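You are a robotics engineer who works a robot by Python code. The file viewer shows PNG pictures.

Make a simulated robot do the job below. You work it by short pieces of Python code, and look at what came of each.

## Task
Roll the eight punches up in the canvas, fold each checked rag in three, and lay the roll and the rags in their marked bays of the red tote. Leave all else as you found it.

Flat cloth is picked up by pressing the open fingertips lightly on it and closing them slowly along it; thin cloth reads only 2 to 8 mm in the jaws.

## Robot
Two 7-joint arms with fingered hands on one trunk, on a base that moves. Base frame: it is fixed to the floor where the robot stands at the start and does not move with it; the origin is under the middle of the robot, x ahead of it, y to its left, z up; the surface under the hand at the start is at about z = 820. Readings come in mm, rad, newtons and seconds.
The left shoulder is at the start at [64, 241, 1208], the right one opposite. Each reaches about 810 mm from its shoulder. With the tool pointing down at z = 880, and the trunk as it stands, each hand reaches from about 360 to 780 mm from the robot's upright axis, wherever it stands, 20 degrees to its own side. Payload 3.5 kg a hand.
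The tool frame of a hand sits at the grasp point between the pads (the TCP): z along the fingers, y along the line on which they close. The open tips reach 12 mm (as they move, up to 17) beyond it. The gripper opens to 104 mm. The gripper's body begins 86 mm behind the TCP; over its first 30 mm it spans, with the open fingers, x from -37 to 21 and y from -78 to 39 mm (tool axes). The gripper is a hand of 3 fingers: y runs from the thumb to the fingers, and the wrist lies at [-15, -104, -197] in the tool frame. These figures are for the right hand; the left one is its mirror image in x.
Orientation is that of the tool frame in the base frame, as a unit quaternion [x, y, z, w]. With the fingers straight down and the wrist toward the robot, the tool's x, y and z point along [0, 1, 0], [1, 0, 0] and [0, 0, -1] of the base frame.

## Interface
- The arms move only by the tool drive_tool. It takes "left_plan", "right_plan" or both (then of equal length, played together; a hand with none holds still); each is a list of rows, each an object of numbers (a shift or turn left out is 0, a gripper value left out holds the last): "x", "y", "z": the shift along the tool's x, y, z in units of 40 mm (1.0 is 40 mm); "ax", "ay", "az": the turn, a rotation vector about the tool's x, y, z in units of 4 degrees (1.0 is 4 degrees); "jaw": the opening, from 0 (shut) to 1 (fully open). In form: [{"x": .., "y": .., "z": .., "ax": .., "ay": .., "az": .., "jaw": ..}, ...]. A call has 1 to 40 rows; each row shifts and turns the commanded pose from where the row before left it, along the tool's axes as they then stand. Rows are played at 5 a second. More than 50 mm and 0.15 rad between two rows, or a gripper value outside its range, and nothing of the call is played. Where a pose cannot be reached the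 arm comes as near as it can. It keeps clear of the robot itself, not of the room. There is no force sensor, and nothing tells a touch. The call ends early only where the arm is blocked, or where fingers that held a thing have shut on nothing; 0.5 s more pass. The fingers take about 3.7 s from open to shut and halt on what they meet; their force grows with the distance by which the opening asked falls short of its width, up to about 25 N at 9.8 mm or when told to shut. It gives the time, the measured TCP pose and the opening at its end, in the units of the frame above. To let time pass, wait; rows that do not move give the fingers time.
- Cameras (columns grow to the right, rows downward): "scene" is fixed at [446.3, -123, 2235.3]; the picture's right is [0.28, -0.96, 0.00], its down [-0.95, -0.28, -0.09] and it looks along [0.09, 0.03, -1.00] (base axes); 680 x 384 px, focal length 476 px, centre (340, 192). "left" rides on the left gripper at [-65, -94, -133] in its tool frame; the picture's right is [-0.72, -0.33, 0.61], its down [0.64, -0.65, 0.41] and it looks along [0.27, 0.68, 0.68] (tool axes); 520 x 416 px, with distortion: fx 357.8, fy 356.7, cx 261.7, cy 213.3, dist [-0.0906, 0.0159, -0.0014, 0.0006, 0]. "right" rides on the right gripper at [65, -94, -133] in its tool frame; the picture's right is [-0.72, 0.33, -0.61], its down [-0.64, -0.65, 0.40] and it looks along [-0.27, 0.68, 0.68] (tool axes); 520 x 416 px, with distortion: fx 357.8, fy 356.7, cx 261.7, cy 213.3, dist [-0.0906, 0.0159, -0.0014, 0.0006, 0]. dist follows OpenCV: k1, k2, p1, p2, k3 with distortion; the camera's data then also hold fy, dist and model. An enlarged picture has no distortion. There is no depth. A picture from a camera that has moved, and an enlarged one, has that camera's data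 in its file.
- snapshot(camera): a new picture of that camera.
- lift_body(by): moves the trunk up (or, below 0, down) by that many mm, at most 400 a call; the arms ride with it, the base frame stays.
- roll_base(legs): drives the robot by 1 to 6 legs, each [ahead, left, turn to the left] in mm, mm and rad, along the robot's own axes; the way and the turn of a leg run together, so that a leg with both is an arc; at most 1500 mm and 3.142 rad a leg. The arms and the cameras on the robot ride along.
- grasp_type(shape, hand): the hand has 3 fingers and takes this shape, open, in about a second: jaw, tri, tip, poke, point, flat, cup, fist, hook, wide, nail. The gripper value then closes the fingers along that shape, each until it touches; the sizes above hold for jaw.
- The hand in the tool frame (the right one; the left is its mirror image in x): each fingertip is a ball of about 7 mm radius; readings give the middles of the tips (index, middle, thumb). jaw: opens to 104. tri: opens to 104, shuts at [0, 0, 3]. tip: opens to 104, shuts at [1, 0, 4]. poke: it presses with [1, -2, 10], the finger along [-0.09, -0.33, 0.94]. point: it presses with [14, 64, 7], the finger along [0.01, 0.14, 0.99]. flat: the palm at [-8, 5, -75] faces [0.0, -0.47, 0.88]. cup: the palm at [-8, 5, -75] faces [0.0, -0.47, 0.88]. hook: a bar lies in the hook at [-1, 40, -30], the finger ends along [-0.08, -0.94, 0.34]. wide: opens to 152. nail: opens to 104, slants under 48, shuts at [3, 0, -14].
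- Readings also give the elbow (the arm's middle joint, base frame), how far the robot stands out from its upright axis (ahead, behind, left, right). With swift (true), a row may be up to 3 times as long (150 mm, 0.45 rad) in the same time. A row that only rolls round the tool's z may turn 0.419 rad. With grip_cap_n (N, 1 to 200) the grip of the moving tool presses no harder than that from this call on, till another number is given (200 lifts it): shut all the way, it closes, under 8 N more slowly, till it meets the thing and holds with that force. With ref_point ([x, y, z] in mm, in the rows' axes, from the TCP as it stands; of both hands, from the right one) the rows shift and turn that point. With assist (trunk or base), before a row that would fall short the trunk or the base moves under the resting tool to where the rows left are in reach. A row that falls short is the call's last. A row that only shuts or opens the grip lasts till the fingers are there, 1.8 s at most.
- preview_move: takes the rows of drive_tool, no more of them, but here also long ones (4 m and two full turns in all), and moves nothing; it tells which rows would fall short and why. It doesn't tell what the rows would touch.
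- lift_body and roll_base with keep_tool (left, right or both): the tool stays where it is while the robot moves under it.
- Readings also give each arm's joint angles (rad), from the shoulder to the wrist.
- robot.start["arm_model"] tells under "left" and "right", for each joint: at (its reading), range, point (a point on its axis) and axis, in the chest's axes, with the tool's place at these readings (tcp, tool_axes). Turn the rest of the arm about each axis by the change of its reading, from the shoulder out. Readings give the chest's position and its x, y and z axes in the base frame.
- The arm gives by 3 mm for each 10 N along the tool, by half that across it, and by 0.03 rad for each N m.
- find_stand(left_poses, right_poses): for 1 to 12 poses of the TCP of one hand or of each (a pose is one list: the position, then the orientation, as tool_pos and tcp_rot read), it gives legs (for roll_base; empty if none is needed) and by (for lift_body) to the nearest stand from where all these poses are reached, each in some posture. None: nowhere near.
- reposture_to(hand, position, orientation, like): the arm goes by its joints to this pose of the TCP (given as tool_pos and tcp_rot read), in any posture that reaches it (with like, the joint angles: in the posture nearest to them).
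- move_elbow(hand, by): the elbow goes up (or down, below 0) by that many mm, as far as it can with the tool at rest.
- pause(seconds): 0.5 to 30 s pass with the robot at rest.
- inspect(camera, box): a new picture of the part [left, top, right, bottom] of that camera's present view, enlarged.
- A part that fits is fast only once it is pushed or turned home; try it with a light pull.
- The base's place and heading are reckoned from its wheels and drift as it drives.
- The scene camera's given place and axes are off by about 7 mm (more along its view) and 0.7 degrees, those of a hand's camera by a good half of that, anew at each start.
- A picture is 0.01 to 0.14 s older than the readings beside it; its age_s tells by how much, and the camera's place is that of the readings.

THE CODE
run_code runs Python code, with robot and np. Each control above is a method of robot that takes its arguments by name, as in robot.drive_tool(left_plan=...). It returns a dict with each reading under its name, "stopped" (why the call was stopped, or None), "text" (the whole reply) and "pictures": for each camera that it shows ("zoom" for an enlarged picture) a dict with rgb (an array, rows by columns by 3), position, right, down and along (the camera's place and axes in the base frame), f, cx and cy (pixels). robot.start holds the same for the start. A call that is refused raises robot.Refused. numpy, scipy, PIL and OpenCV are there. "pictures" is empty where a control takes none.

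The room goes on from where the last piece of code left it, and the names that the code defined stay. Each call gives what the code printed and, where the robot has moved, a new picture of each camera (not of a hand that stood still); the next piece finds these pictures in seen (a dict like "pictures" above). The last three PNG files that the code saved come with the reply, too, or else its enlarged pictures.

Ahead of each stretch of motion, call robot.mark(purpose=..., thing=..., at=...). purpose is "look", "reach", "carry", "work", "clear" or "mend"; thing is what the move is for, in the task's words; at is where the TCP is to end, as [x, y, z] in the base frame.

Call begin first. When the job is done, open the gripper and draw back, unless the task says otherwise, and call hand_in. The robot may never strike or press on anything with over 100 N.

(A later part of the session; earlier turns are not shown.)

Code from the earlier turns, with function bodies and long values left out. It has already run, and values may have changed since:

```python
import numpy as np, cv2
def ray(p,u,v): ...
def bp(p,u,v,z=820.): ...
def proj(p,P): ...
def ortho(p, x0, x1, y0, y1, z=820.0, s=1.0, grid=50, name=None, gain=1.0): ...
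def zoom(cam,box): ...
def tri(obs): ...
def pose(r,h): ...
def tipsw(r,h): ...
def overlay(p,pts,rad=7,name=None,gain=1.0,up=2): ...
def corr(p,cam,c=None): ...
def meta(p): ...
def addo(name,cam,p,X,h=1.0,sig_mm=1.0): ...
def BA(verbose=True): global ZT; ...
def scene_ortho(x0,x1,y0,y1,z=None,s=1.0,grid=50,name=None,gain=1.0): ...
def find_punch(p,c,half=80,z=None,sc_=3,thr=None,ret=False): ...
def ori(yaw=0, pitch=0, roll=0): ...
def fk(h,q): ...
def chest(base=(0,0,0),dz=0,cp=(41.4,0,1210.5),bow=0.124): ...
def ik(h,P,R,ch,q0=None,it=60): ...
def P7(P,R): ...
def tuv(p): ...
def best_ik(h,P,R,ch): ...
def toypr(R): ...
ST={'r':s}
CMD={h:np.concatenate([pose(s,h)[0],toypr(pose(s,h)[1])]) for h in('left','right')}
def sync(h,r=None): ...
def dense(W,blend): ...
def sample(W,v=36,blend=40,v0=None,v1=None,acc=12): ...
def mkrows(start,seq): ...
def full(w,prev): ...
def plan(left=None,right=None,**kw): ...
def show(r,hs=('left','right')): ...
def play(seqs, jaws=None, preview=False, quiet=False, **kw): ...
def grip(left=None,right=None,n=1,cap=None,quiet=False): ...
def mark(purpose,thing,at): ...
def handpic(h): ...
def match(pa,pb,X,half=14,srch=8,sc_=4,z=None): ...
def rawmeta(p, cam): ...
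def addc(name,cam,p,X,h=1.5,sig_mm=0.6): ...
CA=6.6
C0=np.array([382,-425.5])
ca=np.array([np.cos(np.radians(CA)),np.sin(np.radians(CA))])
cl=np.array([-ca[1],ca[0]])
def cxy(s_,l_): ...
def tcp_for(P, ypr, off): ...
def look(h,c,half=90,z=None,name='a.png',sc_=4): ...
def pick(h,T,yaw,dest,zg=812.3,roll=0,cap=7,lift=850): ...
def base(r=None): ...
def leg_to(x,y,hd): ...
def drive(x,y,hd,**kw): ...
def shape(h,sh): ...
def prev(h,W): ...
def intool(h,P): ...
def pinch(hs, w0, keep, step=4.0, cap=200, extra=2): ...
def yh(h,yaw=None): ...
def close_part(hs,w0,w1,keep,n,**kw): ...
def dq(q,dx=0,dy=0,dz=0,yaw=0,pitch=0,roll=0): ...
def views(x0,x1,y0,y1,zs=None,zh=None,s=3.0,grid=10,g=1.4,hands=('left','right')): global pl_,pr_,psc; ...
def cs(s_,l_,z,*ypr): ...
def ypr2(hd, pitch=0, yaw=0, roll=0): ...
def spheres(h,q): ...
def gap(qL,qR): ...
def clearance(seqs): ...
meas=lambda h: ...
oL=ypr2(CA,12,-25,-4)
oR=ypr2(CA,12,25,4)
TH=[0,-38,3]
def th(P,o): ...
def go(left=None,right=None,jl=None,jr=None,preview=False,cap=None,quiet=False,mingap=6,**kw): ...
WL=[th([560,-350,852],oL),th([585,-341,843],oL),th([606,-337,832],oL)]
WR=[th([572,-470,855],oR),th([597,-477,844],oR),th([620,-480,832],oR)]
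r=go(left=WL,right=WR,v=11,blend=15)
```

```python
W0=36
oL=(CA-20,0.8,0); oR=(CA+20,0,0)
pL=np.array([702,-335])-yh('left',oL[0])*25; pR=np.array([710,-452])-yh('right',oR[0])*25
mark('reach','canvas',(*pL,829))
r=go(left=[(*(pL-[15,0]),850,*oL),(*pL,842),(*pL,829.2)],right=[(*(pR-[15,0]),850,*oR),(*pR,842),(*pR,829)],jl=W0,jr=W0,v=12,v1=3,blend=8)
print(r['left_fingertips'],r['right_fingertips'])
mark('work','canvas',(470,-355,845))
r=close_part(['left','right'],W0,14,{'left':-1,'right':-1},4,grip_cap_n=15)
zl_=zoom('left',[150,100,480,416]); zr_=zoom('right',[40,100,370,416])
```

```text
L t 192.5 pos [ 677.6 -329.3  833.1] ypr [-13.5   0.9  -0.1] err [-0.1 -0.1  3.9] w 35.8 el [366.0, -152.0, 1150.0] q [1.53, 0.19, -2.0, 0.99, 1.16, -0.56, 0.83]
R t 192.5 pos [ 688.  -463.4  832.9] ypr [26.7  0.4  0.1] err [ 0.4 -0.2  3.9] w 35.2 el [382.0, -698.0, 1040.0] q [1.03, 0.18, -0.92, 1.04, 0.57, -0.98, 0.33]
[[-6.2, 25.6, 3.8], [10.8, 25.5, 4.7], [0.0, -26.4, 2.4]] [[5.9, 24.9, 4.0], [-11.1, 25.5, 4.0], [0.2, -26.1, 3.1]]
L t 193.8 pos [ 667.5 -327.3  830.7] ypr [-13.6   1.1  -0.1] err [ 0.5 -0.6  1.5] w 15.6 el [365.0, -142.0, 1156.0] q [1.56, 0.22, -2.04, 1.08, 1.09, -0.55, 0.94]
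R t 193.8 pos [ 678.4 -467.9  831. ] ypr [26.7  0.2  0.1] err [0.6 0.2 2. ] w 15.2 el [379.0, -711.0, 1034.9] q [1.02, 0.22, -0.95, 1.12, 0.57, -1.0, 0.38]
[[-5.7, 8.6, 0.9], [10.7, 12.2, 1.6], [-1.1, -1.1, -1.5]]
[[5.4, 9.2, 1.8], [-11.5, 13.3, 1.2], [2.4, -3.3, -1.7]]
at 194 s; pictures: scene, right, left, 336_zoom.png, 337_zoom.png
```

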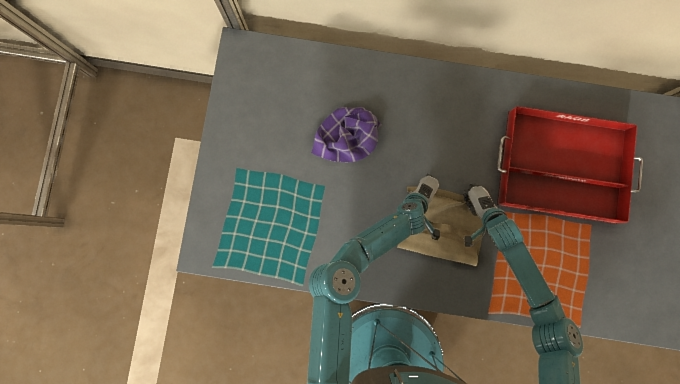

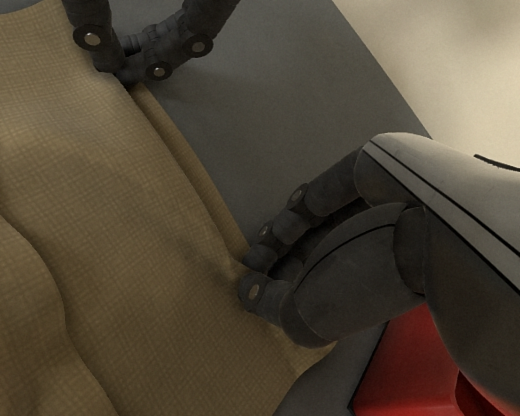

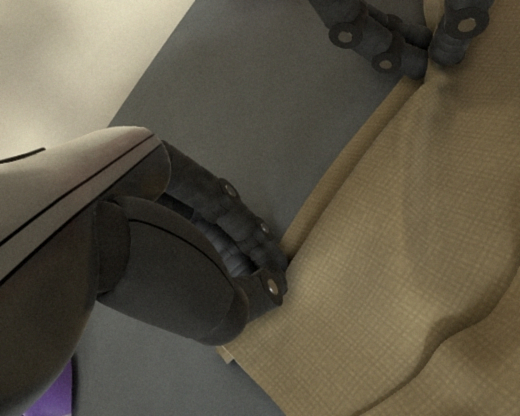

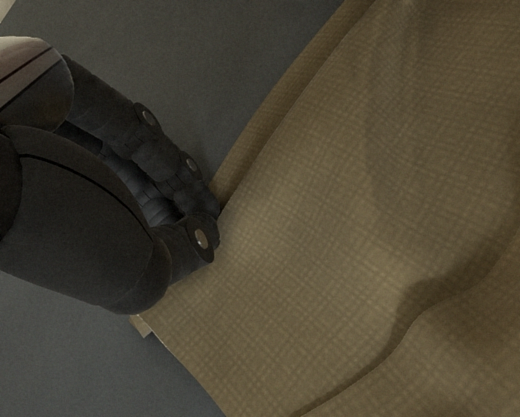

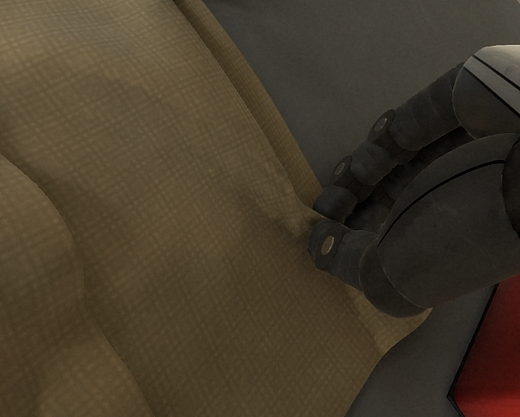

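```python
qL=CMD['left'].copy(); qR=CMD['right'].copy()
r=play({'right':np.array([dq(qR,dz=1.5)]*2),'left':np.array([dq(qL,dz=1.5)]*2)},{'right':{0:0},'left':{0:0}},grip_cap_n=15)
oL=ypr2(CA,0,-20,0); oR=ypr2(CA,0,20,0)
WL=[cs(286,65,868,*oL),cs(243,65,922)]; WR=[cs(281,-76,867,*oR),cs(240,-76,918)]
r=go(left=WL,right=WR,v=10,blend=30)
I,psc=scene_ortho(440,740,-560,-250,z=835,s=3,grid=10,name='c.png',gain=1.5)
```

```text
R t 196.2 pos [ 678.3 -468.4  831.8] ypr [26.7 -0.1  0.1] err [ 0.5 -0.3  1.3] w 6.8 el [379.0, -711.0, 1036.0] q [1.02, 0.22, -0.95, 1.12, 0.57, -1.01, 0.38]
L t 196.2 pos [ 667.  -326.5  831.8] ypr [-13.5   1.   -0. ] err [0.  0.2 1.1] w 6.2 el [365.0, -141.0, 1157.0] q [1.56, 0.23, -2.04, 1.08, 1.09, -0.56, 0.94]
L t 197.8 pos [ 652.1 -328.3  876. ] ypr [-13.5   0.3   0. ] err [ 36.2   4.7 -46. ] w 0.0 el [362.0, -120.0, 1187.0] q [1.66, 0.3, -2.0, 1.27, 1.08, -0.67, 0.99]
R t 197.8 pos [ 663.4 -470.4  874.4] ypr [26.5 -0.1  0.1] err [ 34.3   3.  -43.6] w 5.2 el [381.0, -729.0, 1041.0] q [1.03, 0.28, -0.92, 1.32, 0.58, -1.16, 0.44]
STOPPED: stopped in row 5 (left hand): the held thing left the tool; the commanded pose is now the measured one | time_s: 197.8
left_tool_pos: [652.1, -328.3, 876.0]
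left_tcp_rot: [0.785, 0.619, 0.002, 0.002]
left_gripper_width: 0.0
left_shape: jaw
left_fingertips: [[-5.5, 5.6, 5.5], [11.1, 3.6, 3.9], [0.1, -3.7, 3.2]]
left_joint angles: [1.66, 0.302, -2.005, 1.272, 1.084, -0.667, 0.988]
left_elbow: [362.0, -120.0, 1187.0]
right_tool_pos: [663.4, -470.4, 874.4]
right_tcp_rot: [0.526, 0.85, 0.0, -0.001]
right_
Traceback (most recent call last):
  File "code66", line 6, in <module>
    r=go(left=WL,right=WR,v=10,blend=30)
  File "code63", line 13, in go
    return play(seqs,jaws,False,quiet,**({} if cap is None else dict(grip_cap_n=cap)))
  File "code12", line 64, in play
    raise RuntimeError('stopped: '+str(r['stopped']))
RuntimeError: stopped: stopped in row 5 (left hand): the held thing left the tool; the commanded pose is now the measured one
at 198 s; pictures: scene, right, left
```

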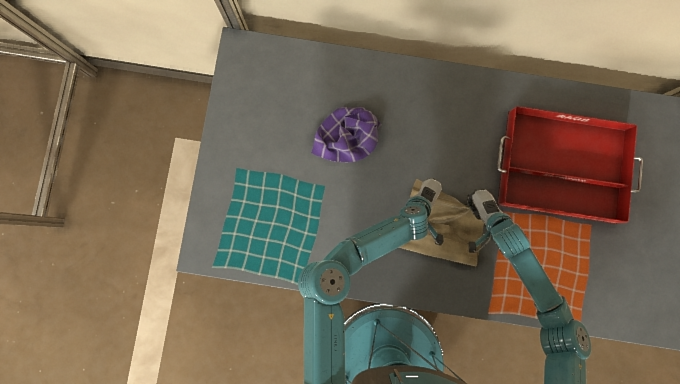

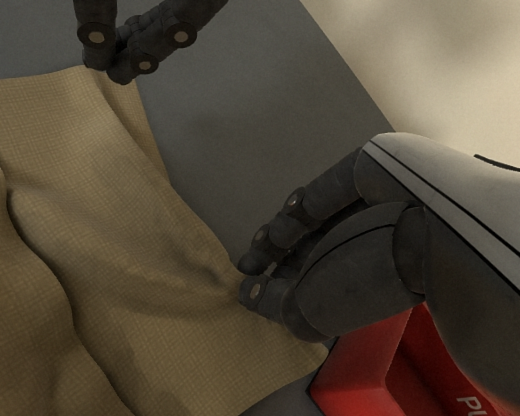

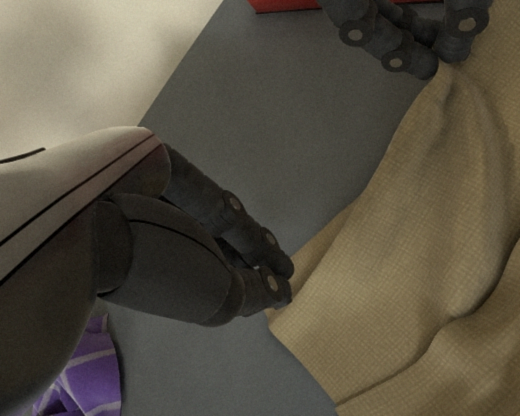

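```python
print(ST['r']['right_fingertips'],CMD)
views(440,760,-560,-240,zs=835,zh=835,s=3,g=1.5)
```

```text
[[6.7, 6.6, 3.6], [-10.7, 5.7, 2.1], [-0.6, -3.4, 0.6]] {'left': array([ 652.1, -328.3,  876. ,  -13.5,    0.3,    0. ]), 'right': array([ 663.4, -470.4,  874.4,   26.5,   -0.1,    0.1])}
[ 545.8 -368.6 1008.2] [ 546.  -453.8 1011.7]
at 200 s; pictures: c.png, a.png, b.png
```

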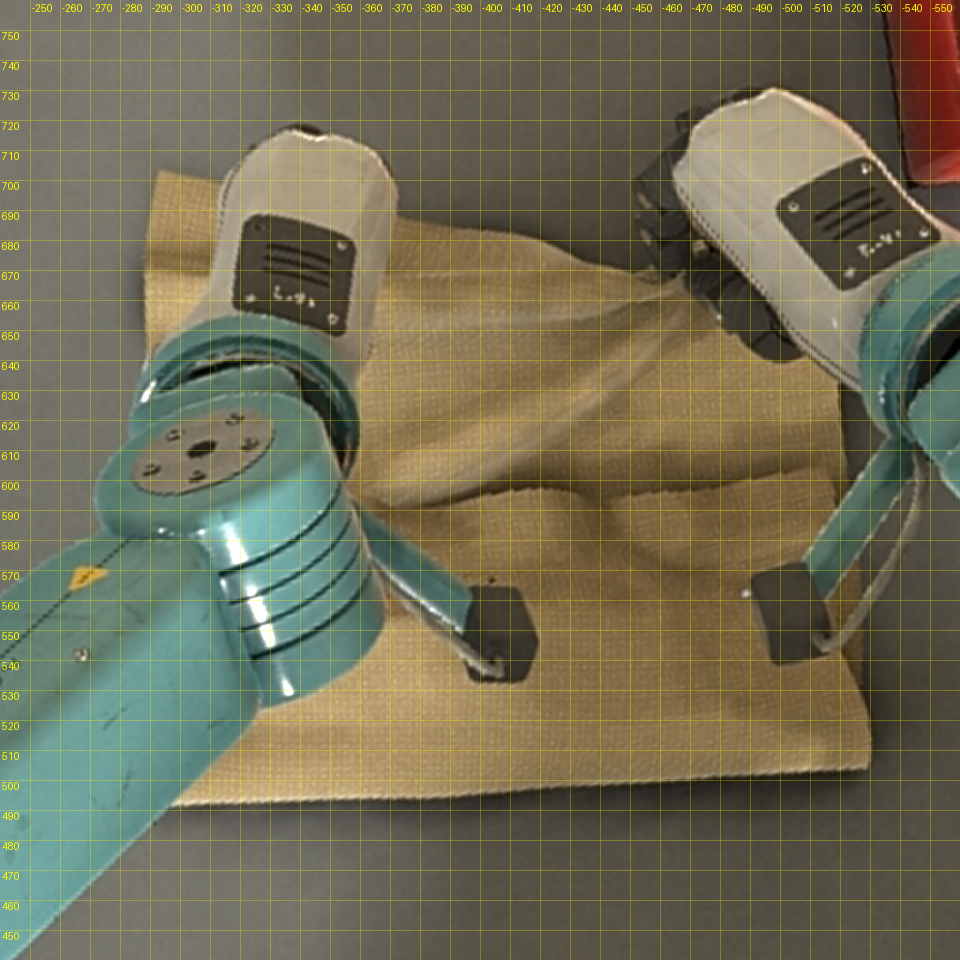

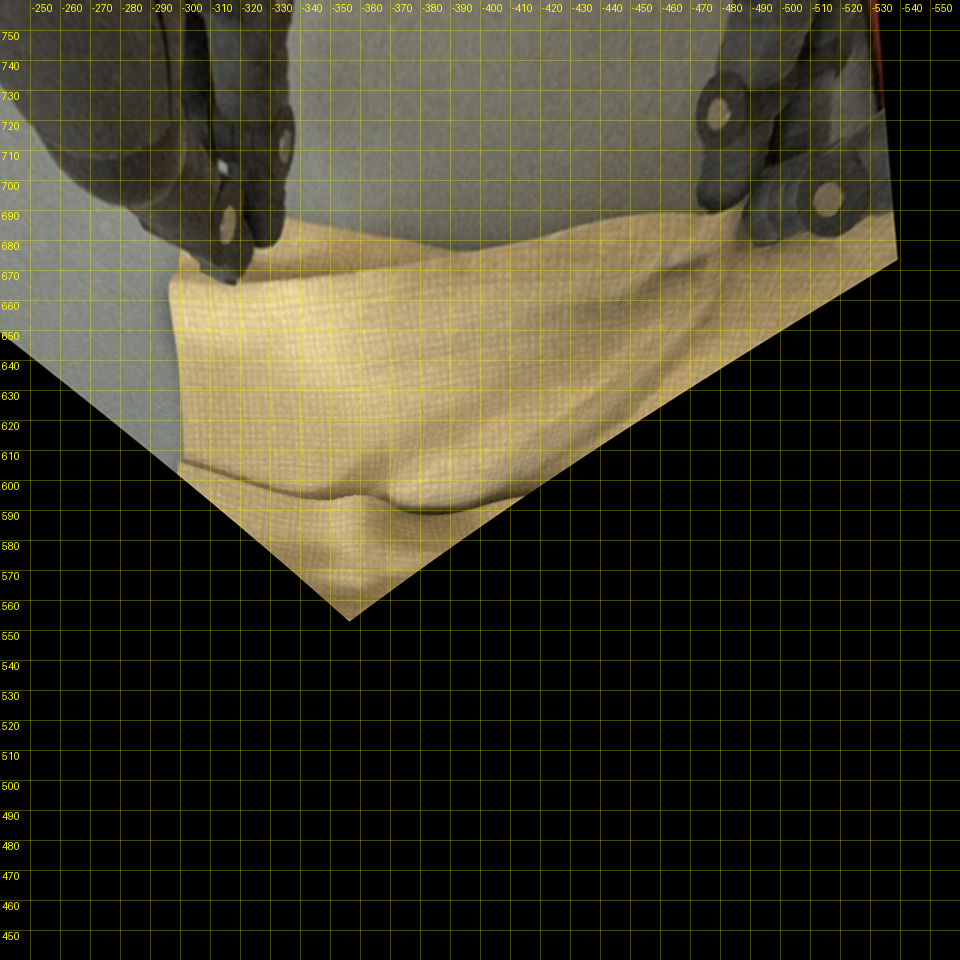

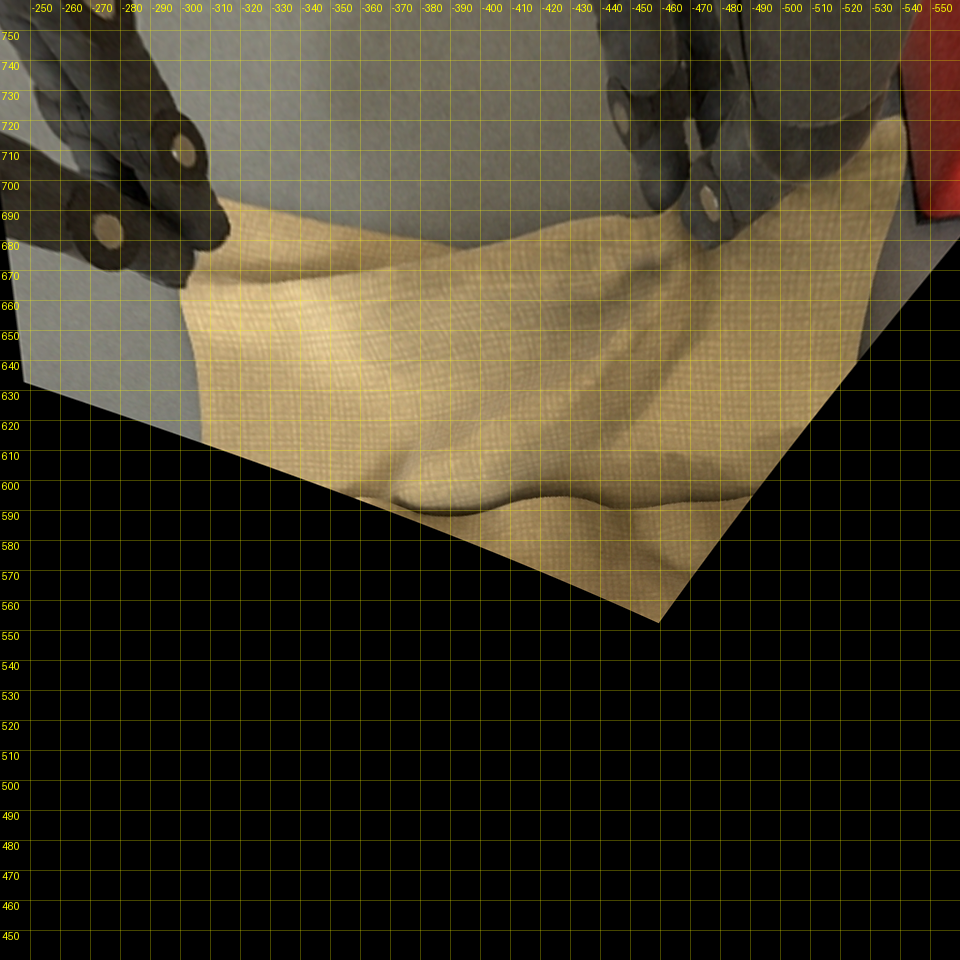

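```python
mark('mend','canvas',(663,-350,832))
grip(left=46,quiet=True)
r=go(left=[(664,-348,855,CA-20,0,0),(664,-348,831.8)],v=12,v1=3,blend=8)
print(r['left_fingertips'])
zl_=zoom('left',[150,100,480,416])
r=close_part(['left'],46,6,{'left':-0.4},7,grip_cap_n=18)
r=grip(left=0); print(r['left_fingertips'])
zl_=zoom('left',[150,100,480,416]); zr_=zoom('right',[0,0,330,300])
```

```text
L t 202.7 pos [ 664.1 -348.1  832.7] ypr [-13.6   0.1   0.1] err [ 0.1 -0.1  0.9] w 45.2 el [367.0, -155.0, 1152.0] q [1.54, 0.18, -2.0, 1.06, 1.09, -0.61, 0.93]
[[-5.8, 29.8, 4.7], [11.1, 29.3, 3.3], [-0.4, -30.9, 2.9]]
L t 204.5 pos [ 656.7 -346.   832.4] ypr [-13.6   0.1   0.1] err [0.5 0.1 0.6] w 9.8 el [366.0, -147.0, 1154.0] q [1.55, 0.21, -2.0, 1.12, 1.04, -0.62, 0.98]
[[-5.9, 9.7, 3.1], [11.5, 7.4, 0.3], [-0.7, -3.3, -0.3]]
L t 204.9 pos [ 656.9 -345.7  832.7] ypr [-13.6   0.1   0.1] err [0.7 0.4 0.9] w 7.6 el [366.0, -147.0, 1154.0] q [1.55, 0.21, -2.0, 1.12, 1.04, -0.62, 0.98]
[[-6.1, 9.0, 3.5], [10.7, 7.1, 2.1], [-2.0, -3.1, 0.0]]
at 205 s; pictures: scene, left, 349_zoom.png, 352_zoom.png, 353_zoom.png
```

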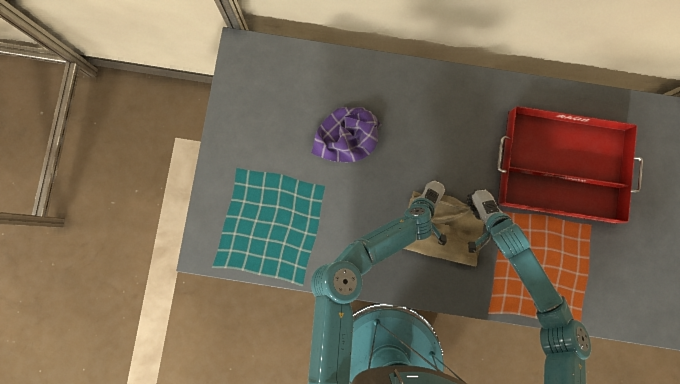

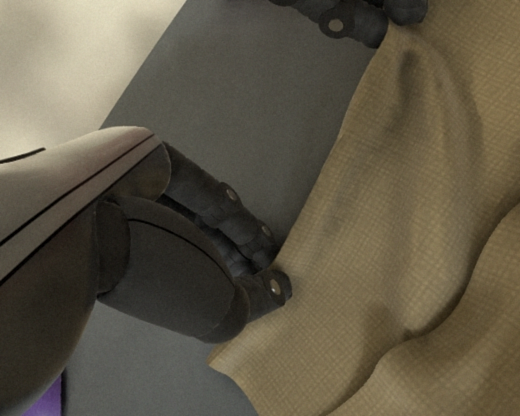

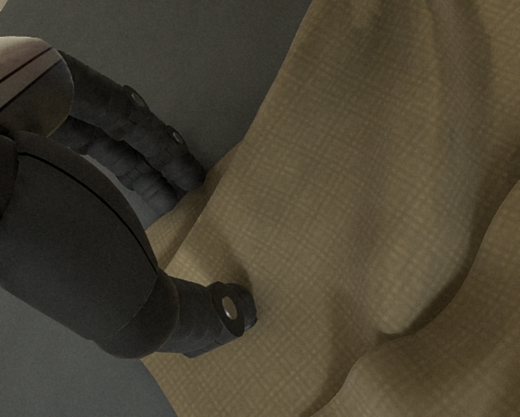

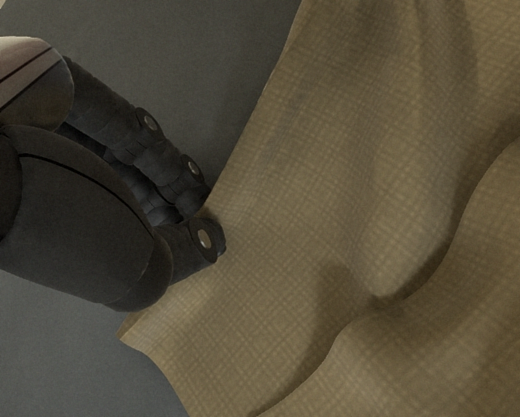

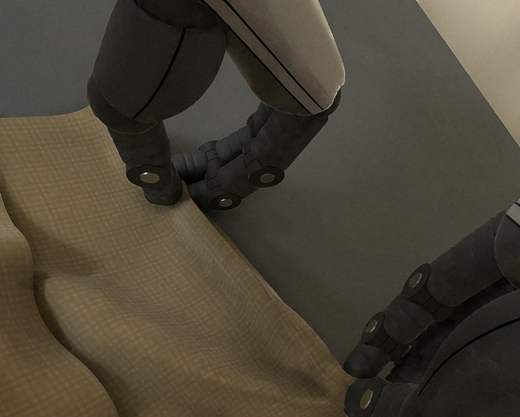

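```python
def sl(P): d_=np.array(P[:2])-C0; return np.array([d_@ca,d_@cl])
print(sl(CMD['left']),sl(CMD['right']))
mark('work','canvas',(470,-355,845))
WL=[cs(274,47,856,*oL),cs(250,47,892)]; WR=[cs(268,-76,878,*oR),cs(250,-76,902)]
r=go(left=WL,right=WR,v=8,blend=20)
print(r['left_fingertips'],r['right_fingertips'])
I,psc=scene_ortho(440,740,-560,-250,z=835,s=3,grid=10,name='c.png',gain=1.5)
```

```text
[281.5  47.3] [274.4 -76.9]
L t 207.2 pos [ 625.1 -350.6  892.1] ypr [-13.6   0.1   0.1] err [ 0.2 -0.5  0.1] w 1.6 el [361.0, -114.0, 1197.0] q [1.7, 0.32, -1.98, 1.44, 1.0, -0.77, 1.12]
R t 207.2 pos [ 638.8 -472.5  902. ] ypr [26.7 -0.1  0.1] err [-0.3 -0.2  0. ] w 5.2 el [378.0, -744.0, 1039.0] q [1.02, 0.33, -0.91, 1.5, 0.57, -1.28, 0.5]
[[-7.0, 9.3, 4.3], [10.6, 3.8, 2.6], [-3.5, -3.3, 1.6]] [[6.7, 6.6, 3.6], [-10.7, 5.7, 2.1], [-0.6, -3.4, 0.6]]
at 207 s; pictures: scene, right, left, c.png
```

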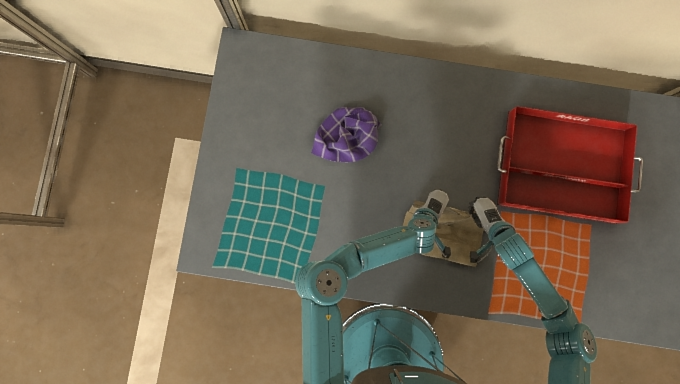

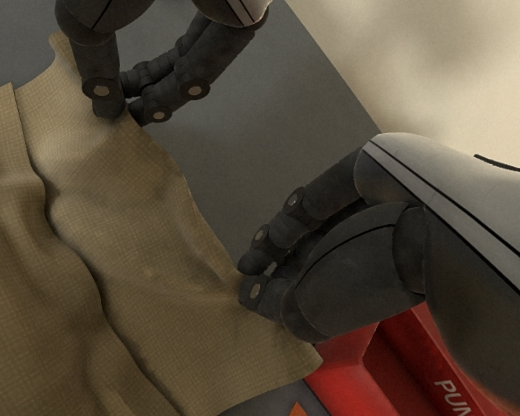

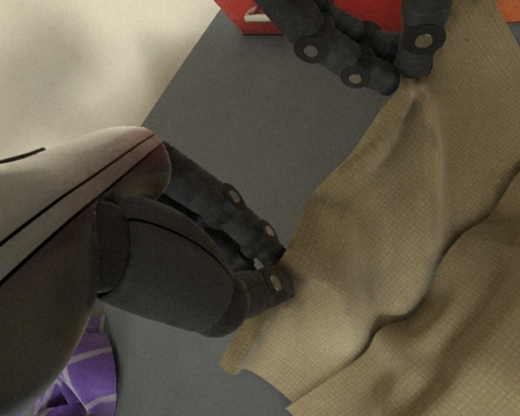

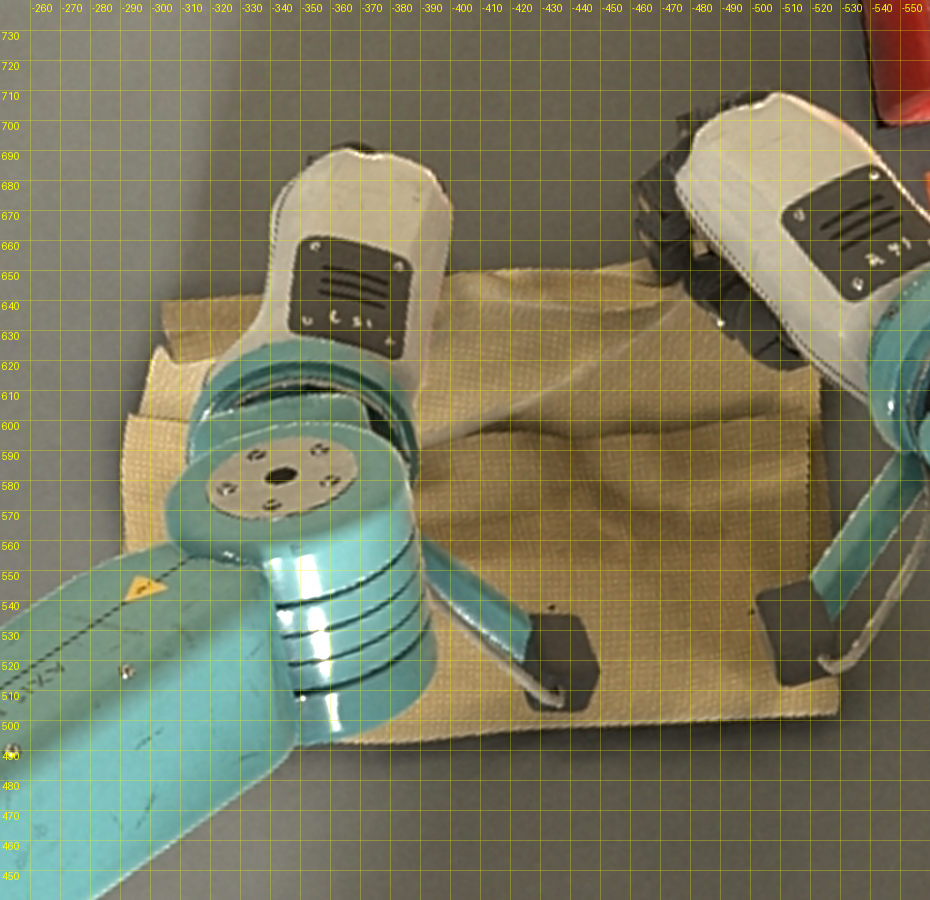

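```python
WL=[cs(243,47,914)]; WR=[cs(243,-76,923)]
r=go(left=WL,right=WR,v=5)
print(r['left_fingertips'],r['right_fingertips'])
I,psc=scene_ortho(440,740,-560,-250,z=835,s=3,grid=10,name='c.png',gain=1.5)
```

```text
L t 209.1 pos [ 617.5 -351.3  913.7] ypr [-13.6   0.1   0.1] err [-0.5 -0.4 -0.3] w 1.6 el [359.0, -108.0, 1214.0] q [1.75, 0.34, -1.98, 1.5, 1.02, -0.8, 1.14]
R t 209.1 pos [ 631.9 -473.5  923. ] ypr [26.7  0.1  0.1] err [-0.2 -0.4  0. ] w 5.2 el [381.0, -748.0, 1045.0] q [1.03, 0.34, -0.89, 1.56, 0.59, -1.34, 0.52]
[[-7.0, 9.3, 4.3], [10.6, 3.8, 2.6], [-3.5, -3.3, 1.6]] [[6.7, 6.6, 3.6], [-10.7, 5.7, 2.1], [-0.6, -3.4, 0.6]]
at 209 s; pictures: scene, right, left, c.png
```

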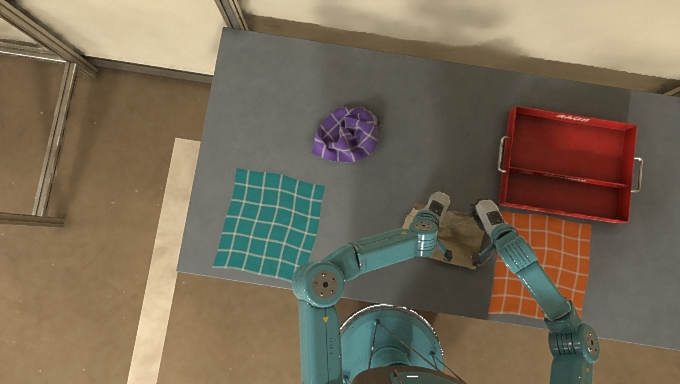

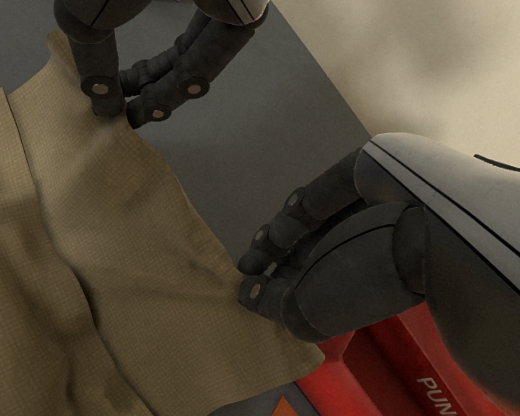

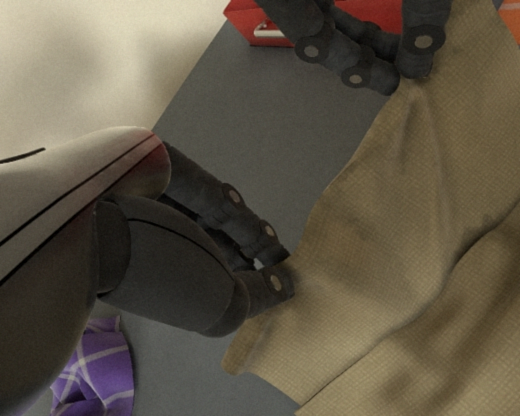

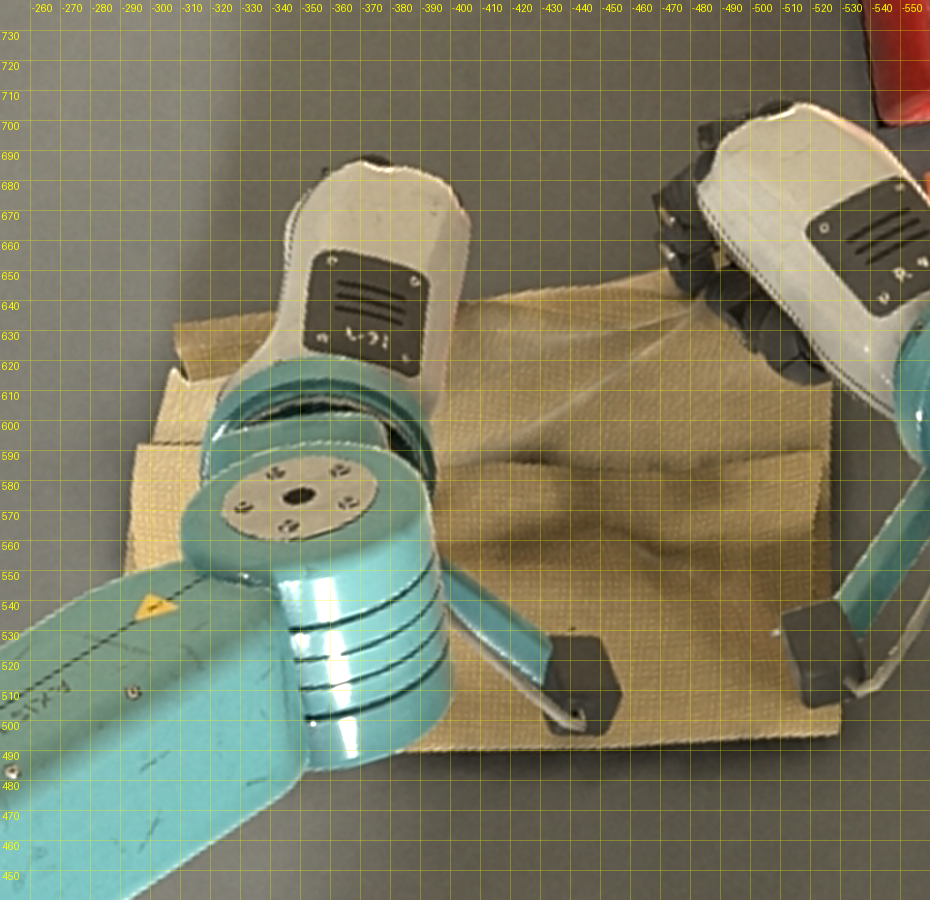

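```python
WL=[cs(224,47,938)]; WR=[cs(231,-76,938)]
r=go(left=WL,right=WR,v=5)
print(r['left_fingertips'],r['right_fingertips'])
I,psc=scene_ortho(420,720,-560,-250,z=835,s=3,grid=10,name='c.png',gain=1.5)
```

```text
L t 210.7 pos [ 598.9 -352.9  937.8] ypr [-13.6   0.1   0.1] err [-0.2  0.2 -0.2] w 1.6 el [353.0, -95.0, 1229.0] q [1.8, 0.39, -1.96, 1.62, 1.01, -0.87, 1.18]
R t 210.7 pos [ 619.9 -474.3  937.3] ypr [26.7  0.1  0.1] err [-0.3  0.1 -0.7] w 5.2 el [381.0, -752.0, 1047.0] q [1.04, 0.36, -0.88, 1.64, 0.6, -1.4, 0.55]
[[-7.0, 9.3, 4.3], [10.6, 3.8, 2.6], [-3.5, -3.3, 1.6]] [[6.7, 6.6, 3.6], [-10.7, 5.7, 2.1], [-0.6, -3.4, 0.6]]
at 211 s; pictures: scene, right, left, c.png
```

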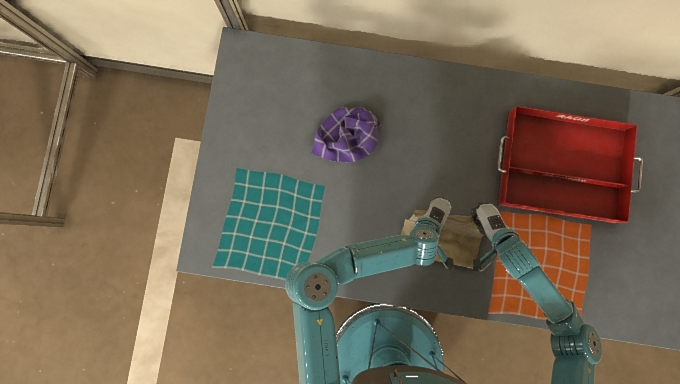

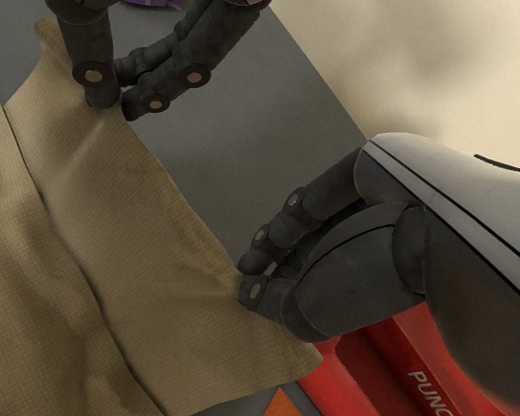

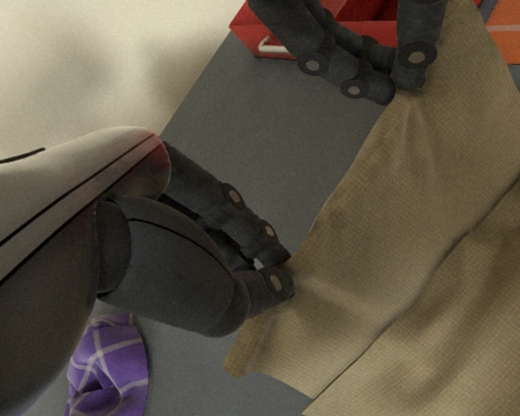

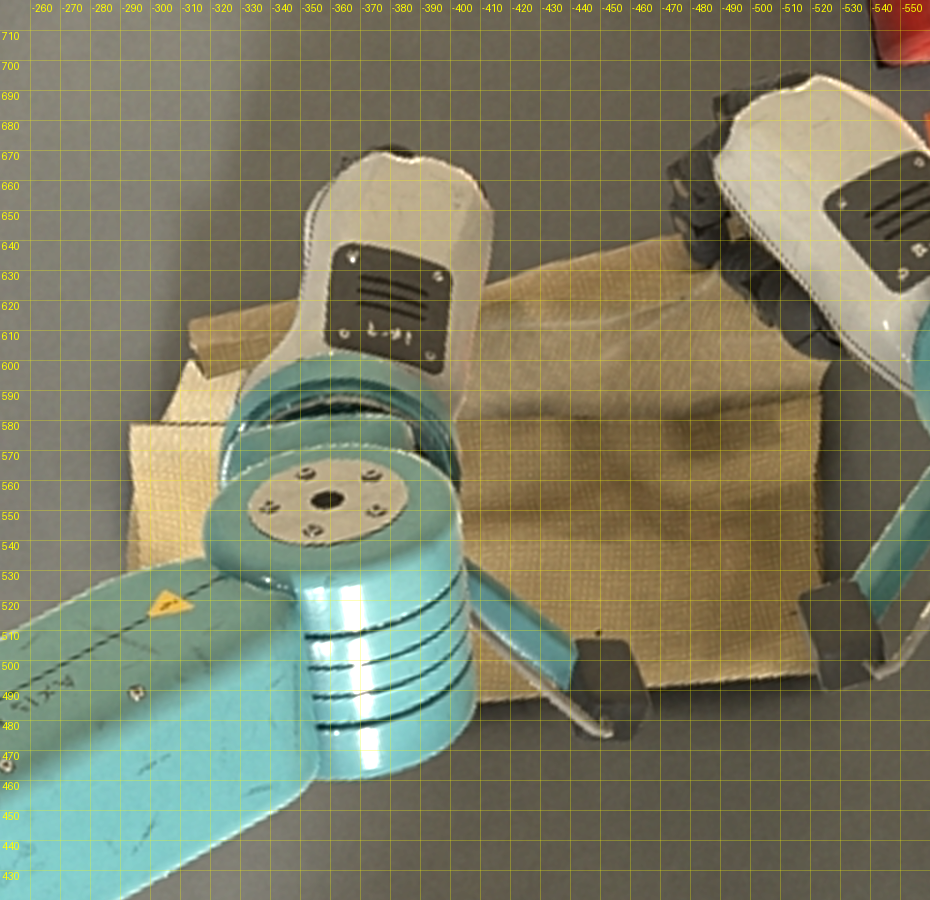

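```python
pl_=corr(robot.snapshot(camera='left')['pictures']['left'],'left'); pr_=corr(robot.snapshot(camera='right')['pictures']['right'],'right')
def onplane(p,u,v,n,d0):
    d_=ray(p,u,v); o=p['position']; return o+d_*(d0-np.dot(n,o))/np.dot(n,d_)
for uv in[(305,412),(360,352),(400,313),(450,254),(515,183)]: print('L',uv,onplane(pl_,*uv,[1,0,0],576))
for uv in[(5,107),(55,232),(100,310),(130,370),(163,413)]: print('R',uv,onplane(pr_,*uv,[1,0,0],576))
zl_=corr(zoom('left',[280,130,520,416]),'left'); overlay(zl_,[],name='a.png',gain=1.6)
zr_=corr(zoom('right',[0,100,240,416]),'right'); overlay(zr_,[],name='b.png',gain=1.9)
```

```text
L (305, 412) [ 576.  -293.2  861.7]
L (360, 352) [ 576.  -343.9  861.2]
L (400, 313) [ 576.  -376.4  854.8]
L (450, 254) [ 576.  -421.6  855.3]
L (515, 183) [ 576.  -479.1  847.3]
R (5, 107) [ 576.  -307.2  866.8]
R (55, 232) [ 576.  -386.9  847.1]
R (100, 310) [ 576.  -442.9  852.4]
R (130, 370) [ 576.  -482.8  846.7]
R (163, 413) [ 576.  -512.5  858.5]
at 211 s; pictures: a.png, b.png
```

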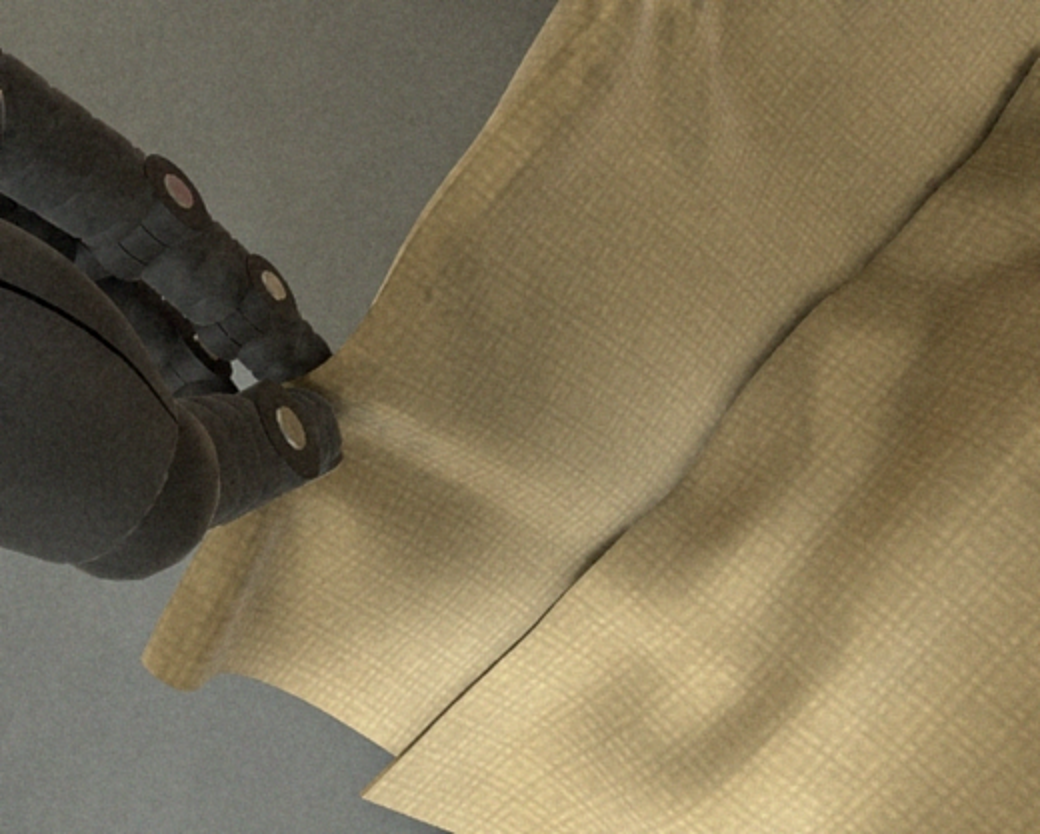

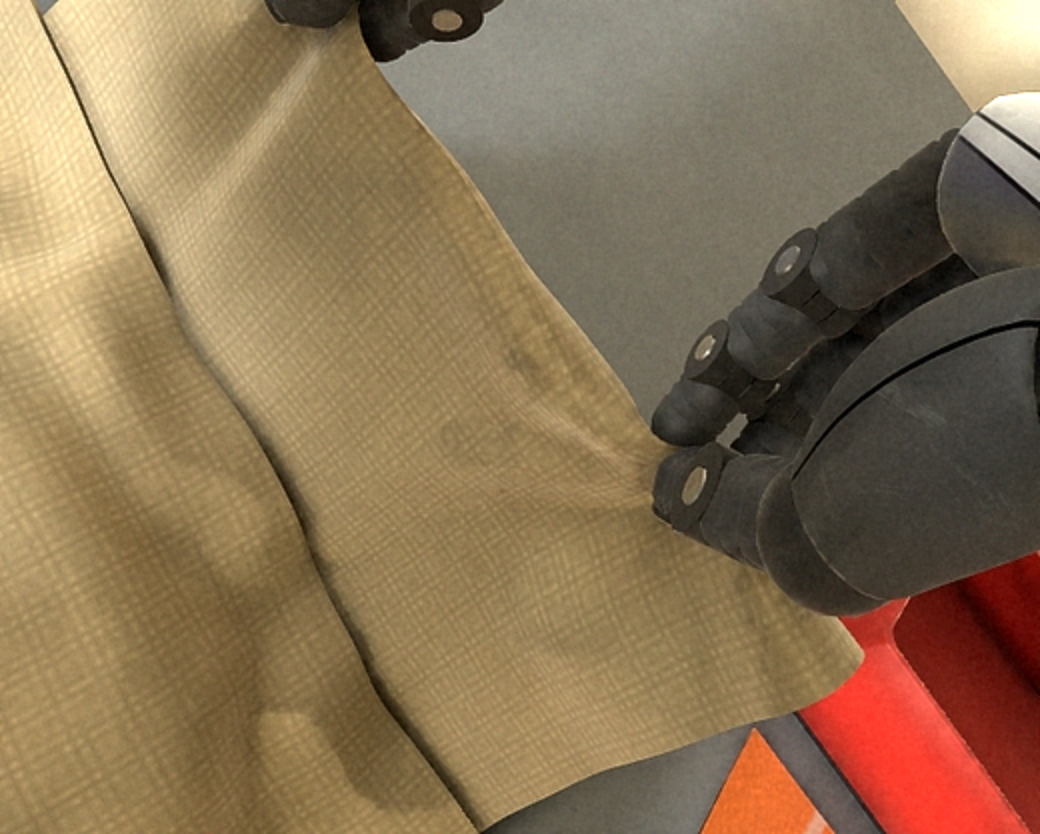

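```python
WL=[cs(208,47,953)]; WR=[cs(213,-76,955)]
r=go(left=WL,right=WR,v=5)
print(r['left_fingertips'],r['right_fingertips'])
I,psc=scene_ortho(400,700,-560,-250,z=845,s=3,grid=10,name='c.png',gain=1.5)
```

```text
L t 212.6 pos [ 583.3 -355.1  952.2] ypr [-13.6   0.1   0.2] err [ 0.1 -0.2 -0.8] w 1.6 el [349.0, -88.0, 1238.0] q [1.83, 0.42, -1.94, 1.71, 1.01, -0.92, 1.22]
R t 212.6 pos [ 602.4 -476.8  954.3] ypr [26.7 -0.1  0.1] err [ 0.1 -0.3 -0.7] w 5.2 el [380.0, -759.0, 1048.0] q [1.04, 0.38, -0.87, 1.74, 0.61, -1.48, 0.58]
[[-7.0, 9.3, 4.3], [10.6, 3.8, 2.6], [-3.5, -3.3, 1.6]] [[6.7, 6.6, 3.6], [-10.7, 5.7, 2.1], [-0.1, -5.3, 0.6]]
at 213 s; pictures: scene, right, left, c.png
```

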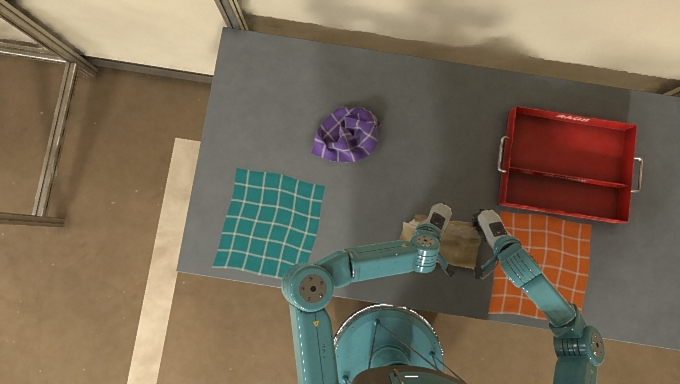

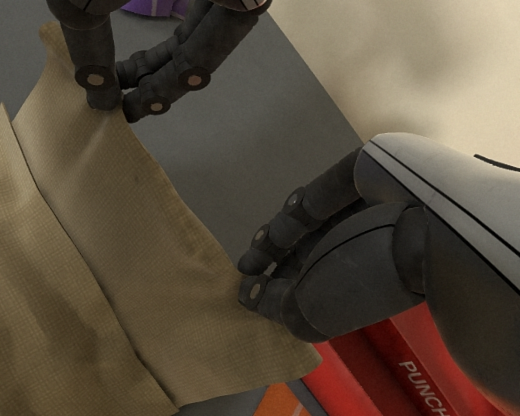

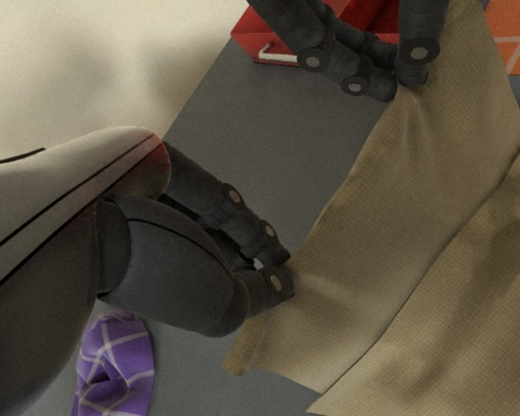

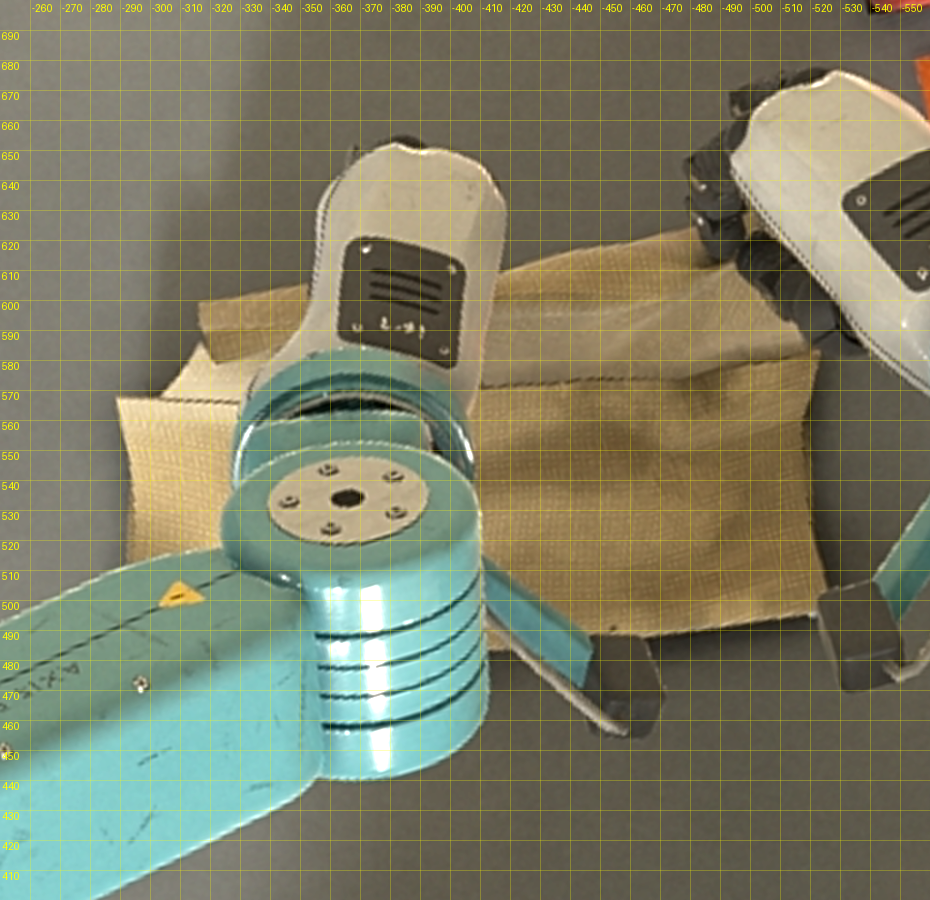

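```python
pl_=corr(robot.snapshot(camera='left')['pictures']['left'],'left'); pr_=corr(robot.snapshot(camera='right')['pictures']['right'],'right')
DR=np.array([-2,-3,0.])  # robot frame minus scene frame
def sray(x,y,z):  # point of the scene ortho -> observation in the robot frame
    q=dict(psc); q['position']=psc['position']+DR; uv=proj(psc,[x,y,z])[0]; return (q,uv[0],uv[1])
print('left hem corner',tri([sray(567,-289,845),(pl_,305,411)]))
print('right hem corner',tri([sray(583,-522.5,845),(pr_,178,409)]))
def curve_tri(p,u,v,poly,z):
    best=None
    for a_,b_ in zip(poly[:-1],poly[1:]):
        for t in np.linspace(0,1,30):
            X=np.array(a_)*(1-t)+np.array(b_)*t; P,e=tri([sray(X[0],X[1],z),(p,u,v)])
            if best is None or e[0]<best[1]: best=(P,e[0])
    return best
hem=[(567,-289),(566,-328),(571,-410),(574,-470),(579,-500),(583,-522)]
zl_=corr(zoom('left',[280,130,520,416]),'left'); overlay(zl_,[],name='a.png',gain=1.6)
zr_=corr(zoom('right',[0,100,240,416]),'right'); overlay(zr_,[],name='b.png',gain=1.9)
for uv in[(380,335),(420,282),(470,228),(515,180)]: print(curve_tri(pl_,*uv,hem,845))
for uv in[(40,192),(85,260),(130,335)]: print(curve_tri(pr_,*uv,hem,845))
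```

```text
left hem corner (array([ 564.2, -290.1,  864.7]), [0.9, 0.9])
right hem corner (array([ 581.8, -528.4,  837.2]), [0.7, 0.7])
(array([ 564.5, -359.5,  859.1]), 0.3)
(array([ 567. , -401.1,  860.2]), 0.4)
(array([ 570.9, -448.6,  843.8]), 0.2)
(array([ 578.1, -501. ,  816.8]), 0.1)
(array([ 565.2, -355.4,  852.4]), 0.3)
(array([ 567.8, -411.8,  861.3]), 0.1)
(array([ 570.6, -467.3,  859.8]), 0.0)
at 213 s; pictures: a.png, b.png
```

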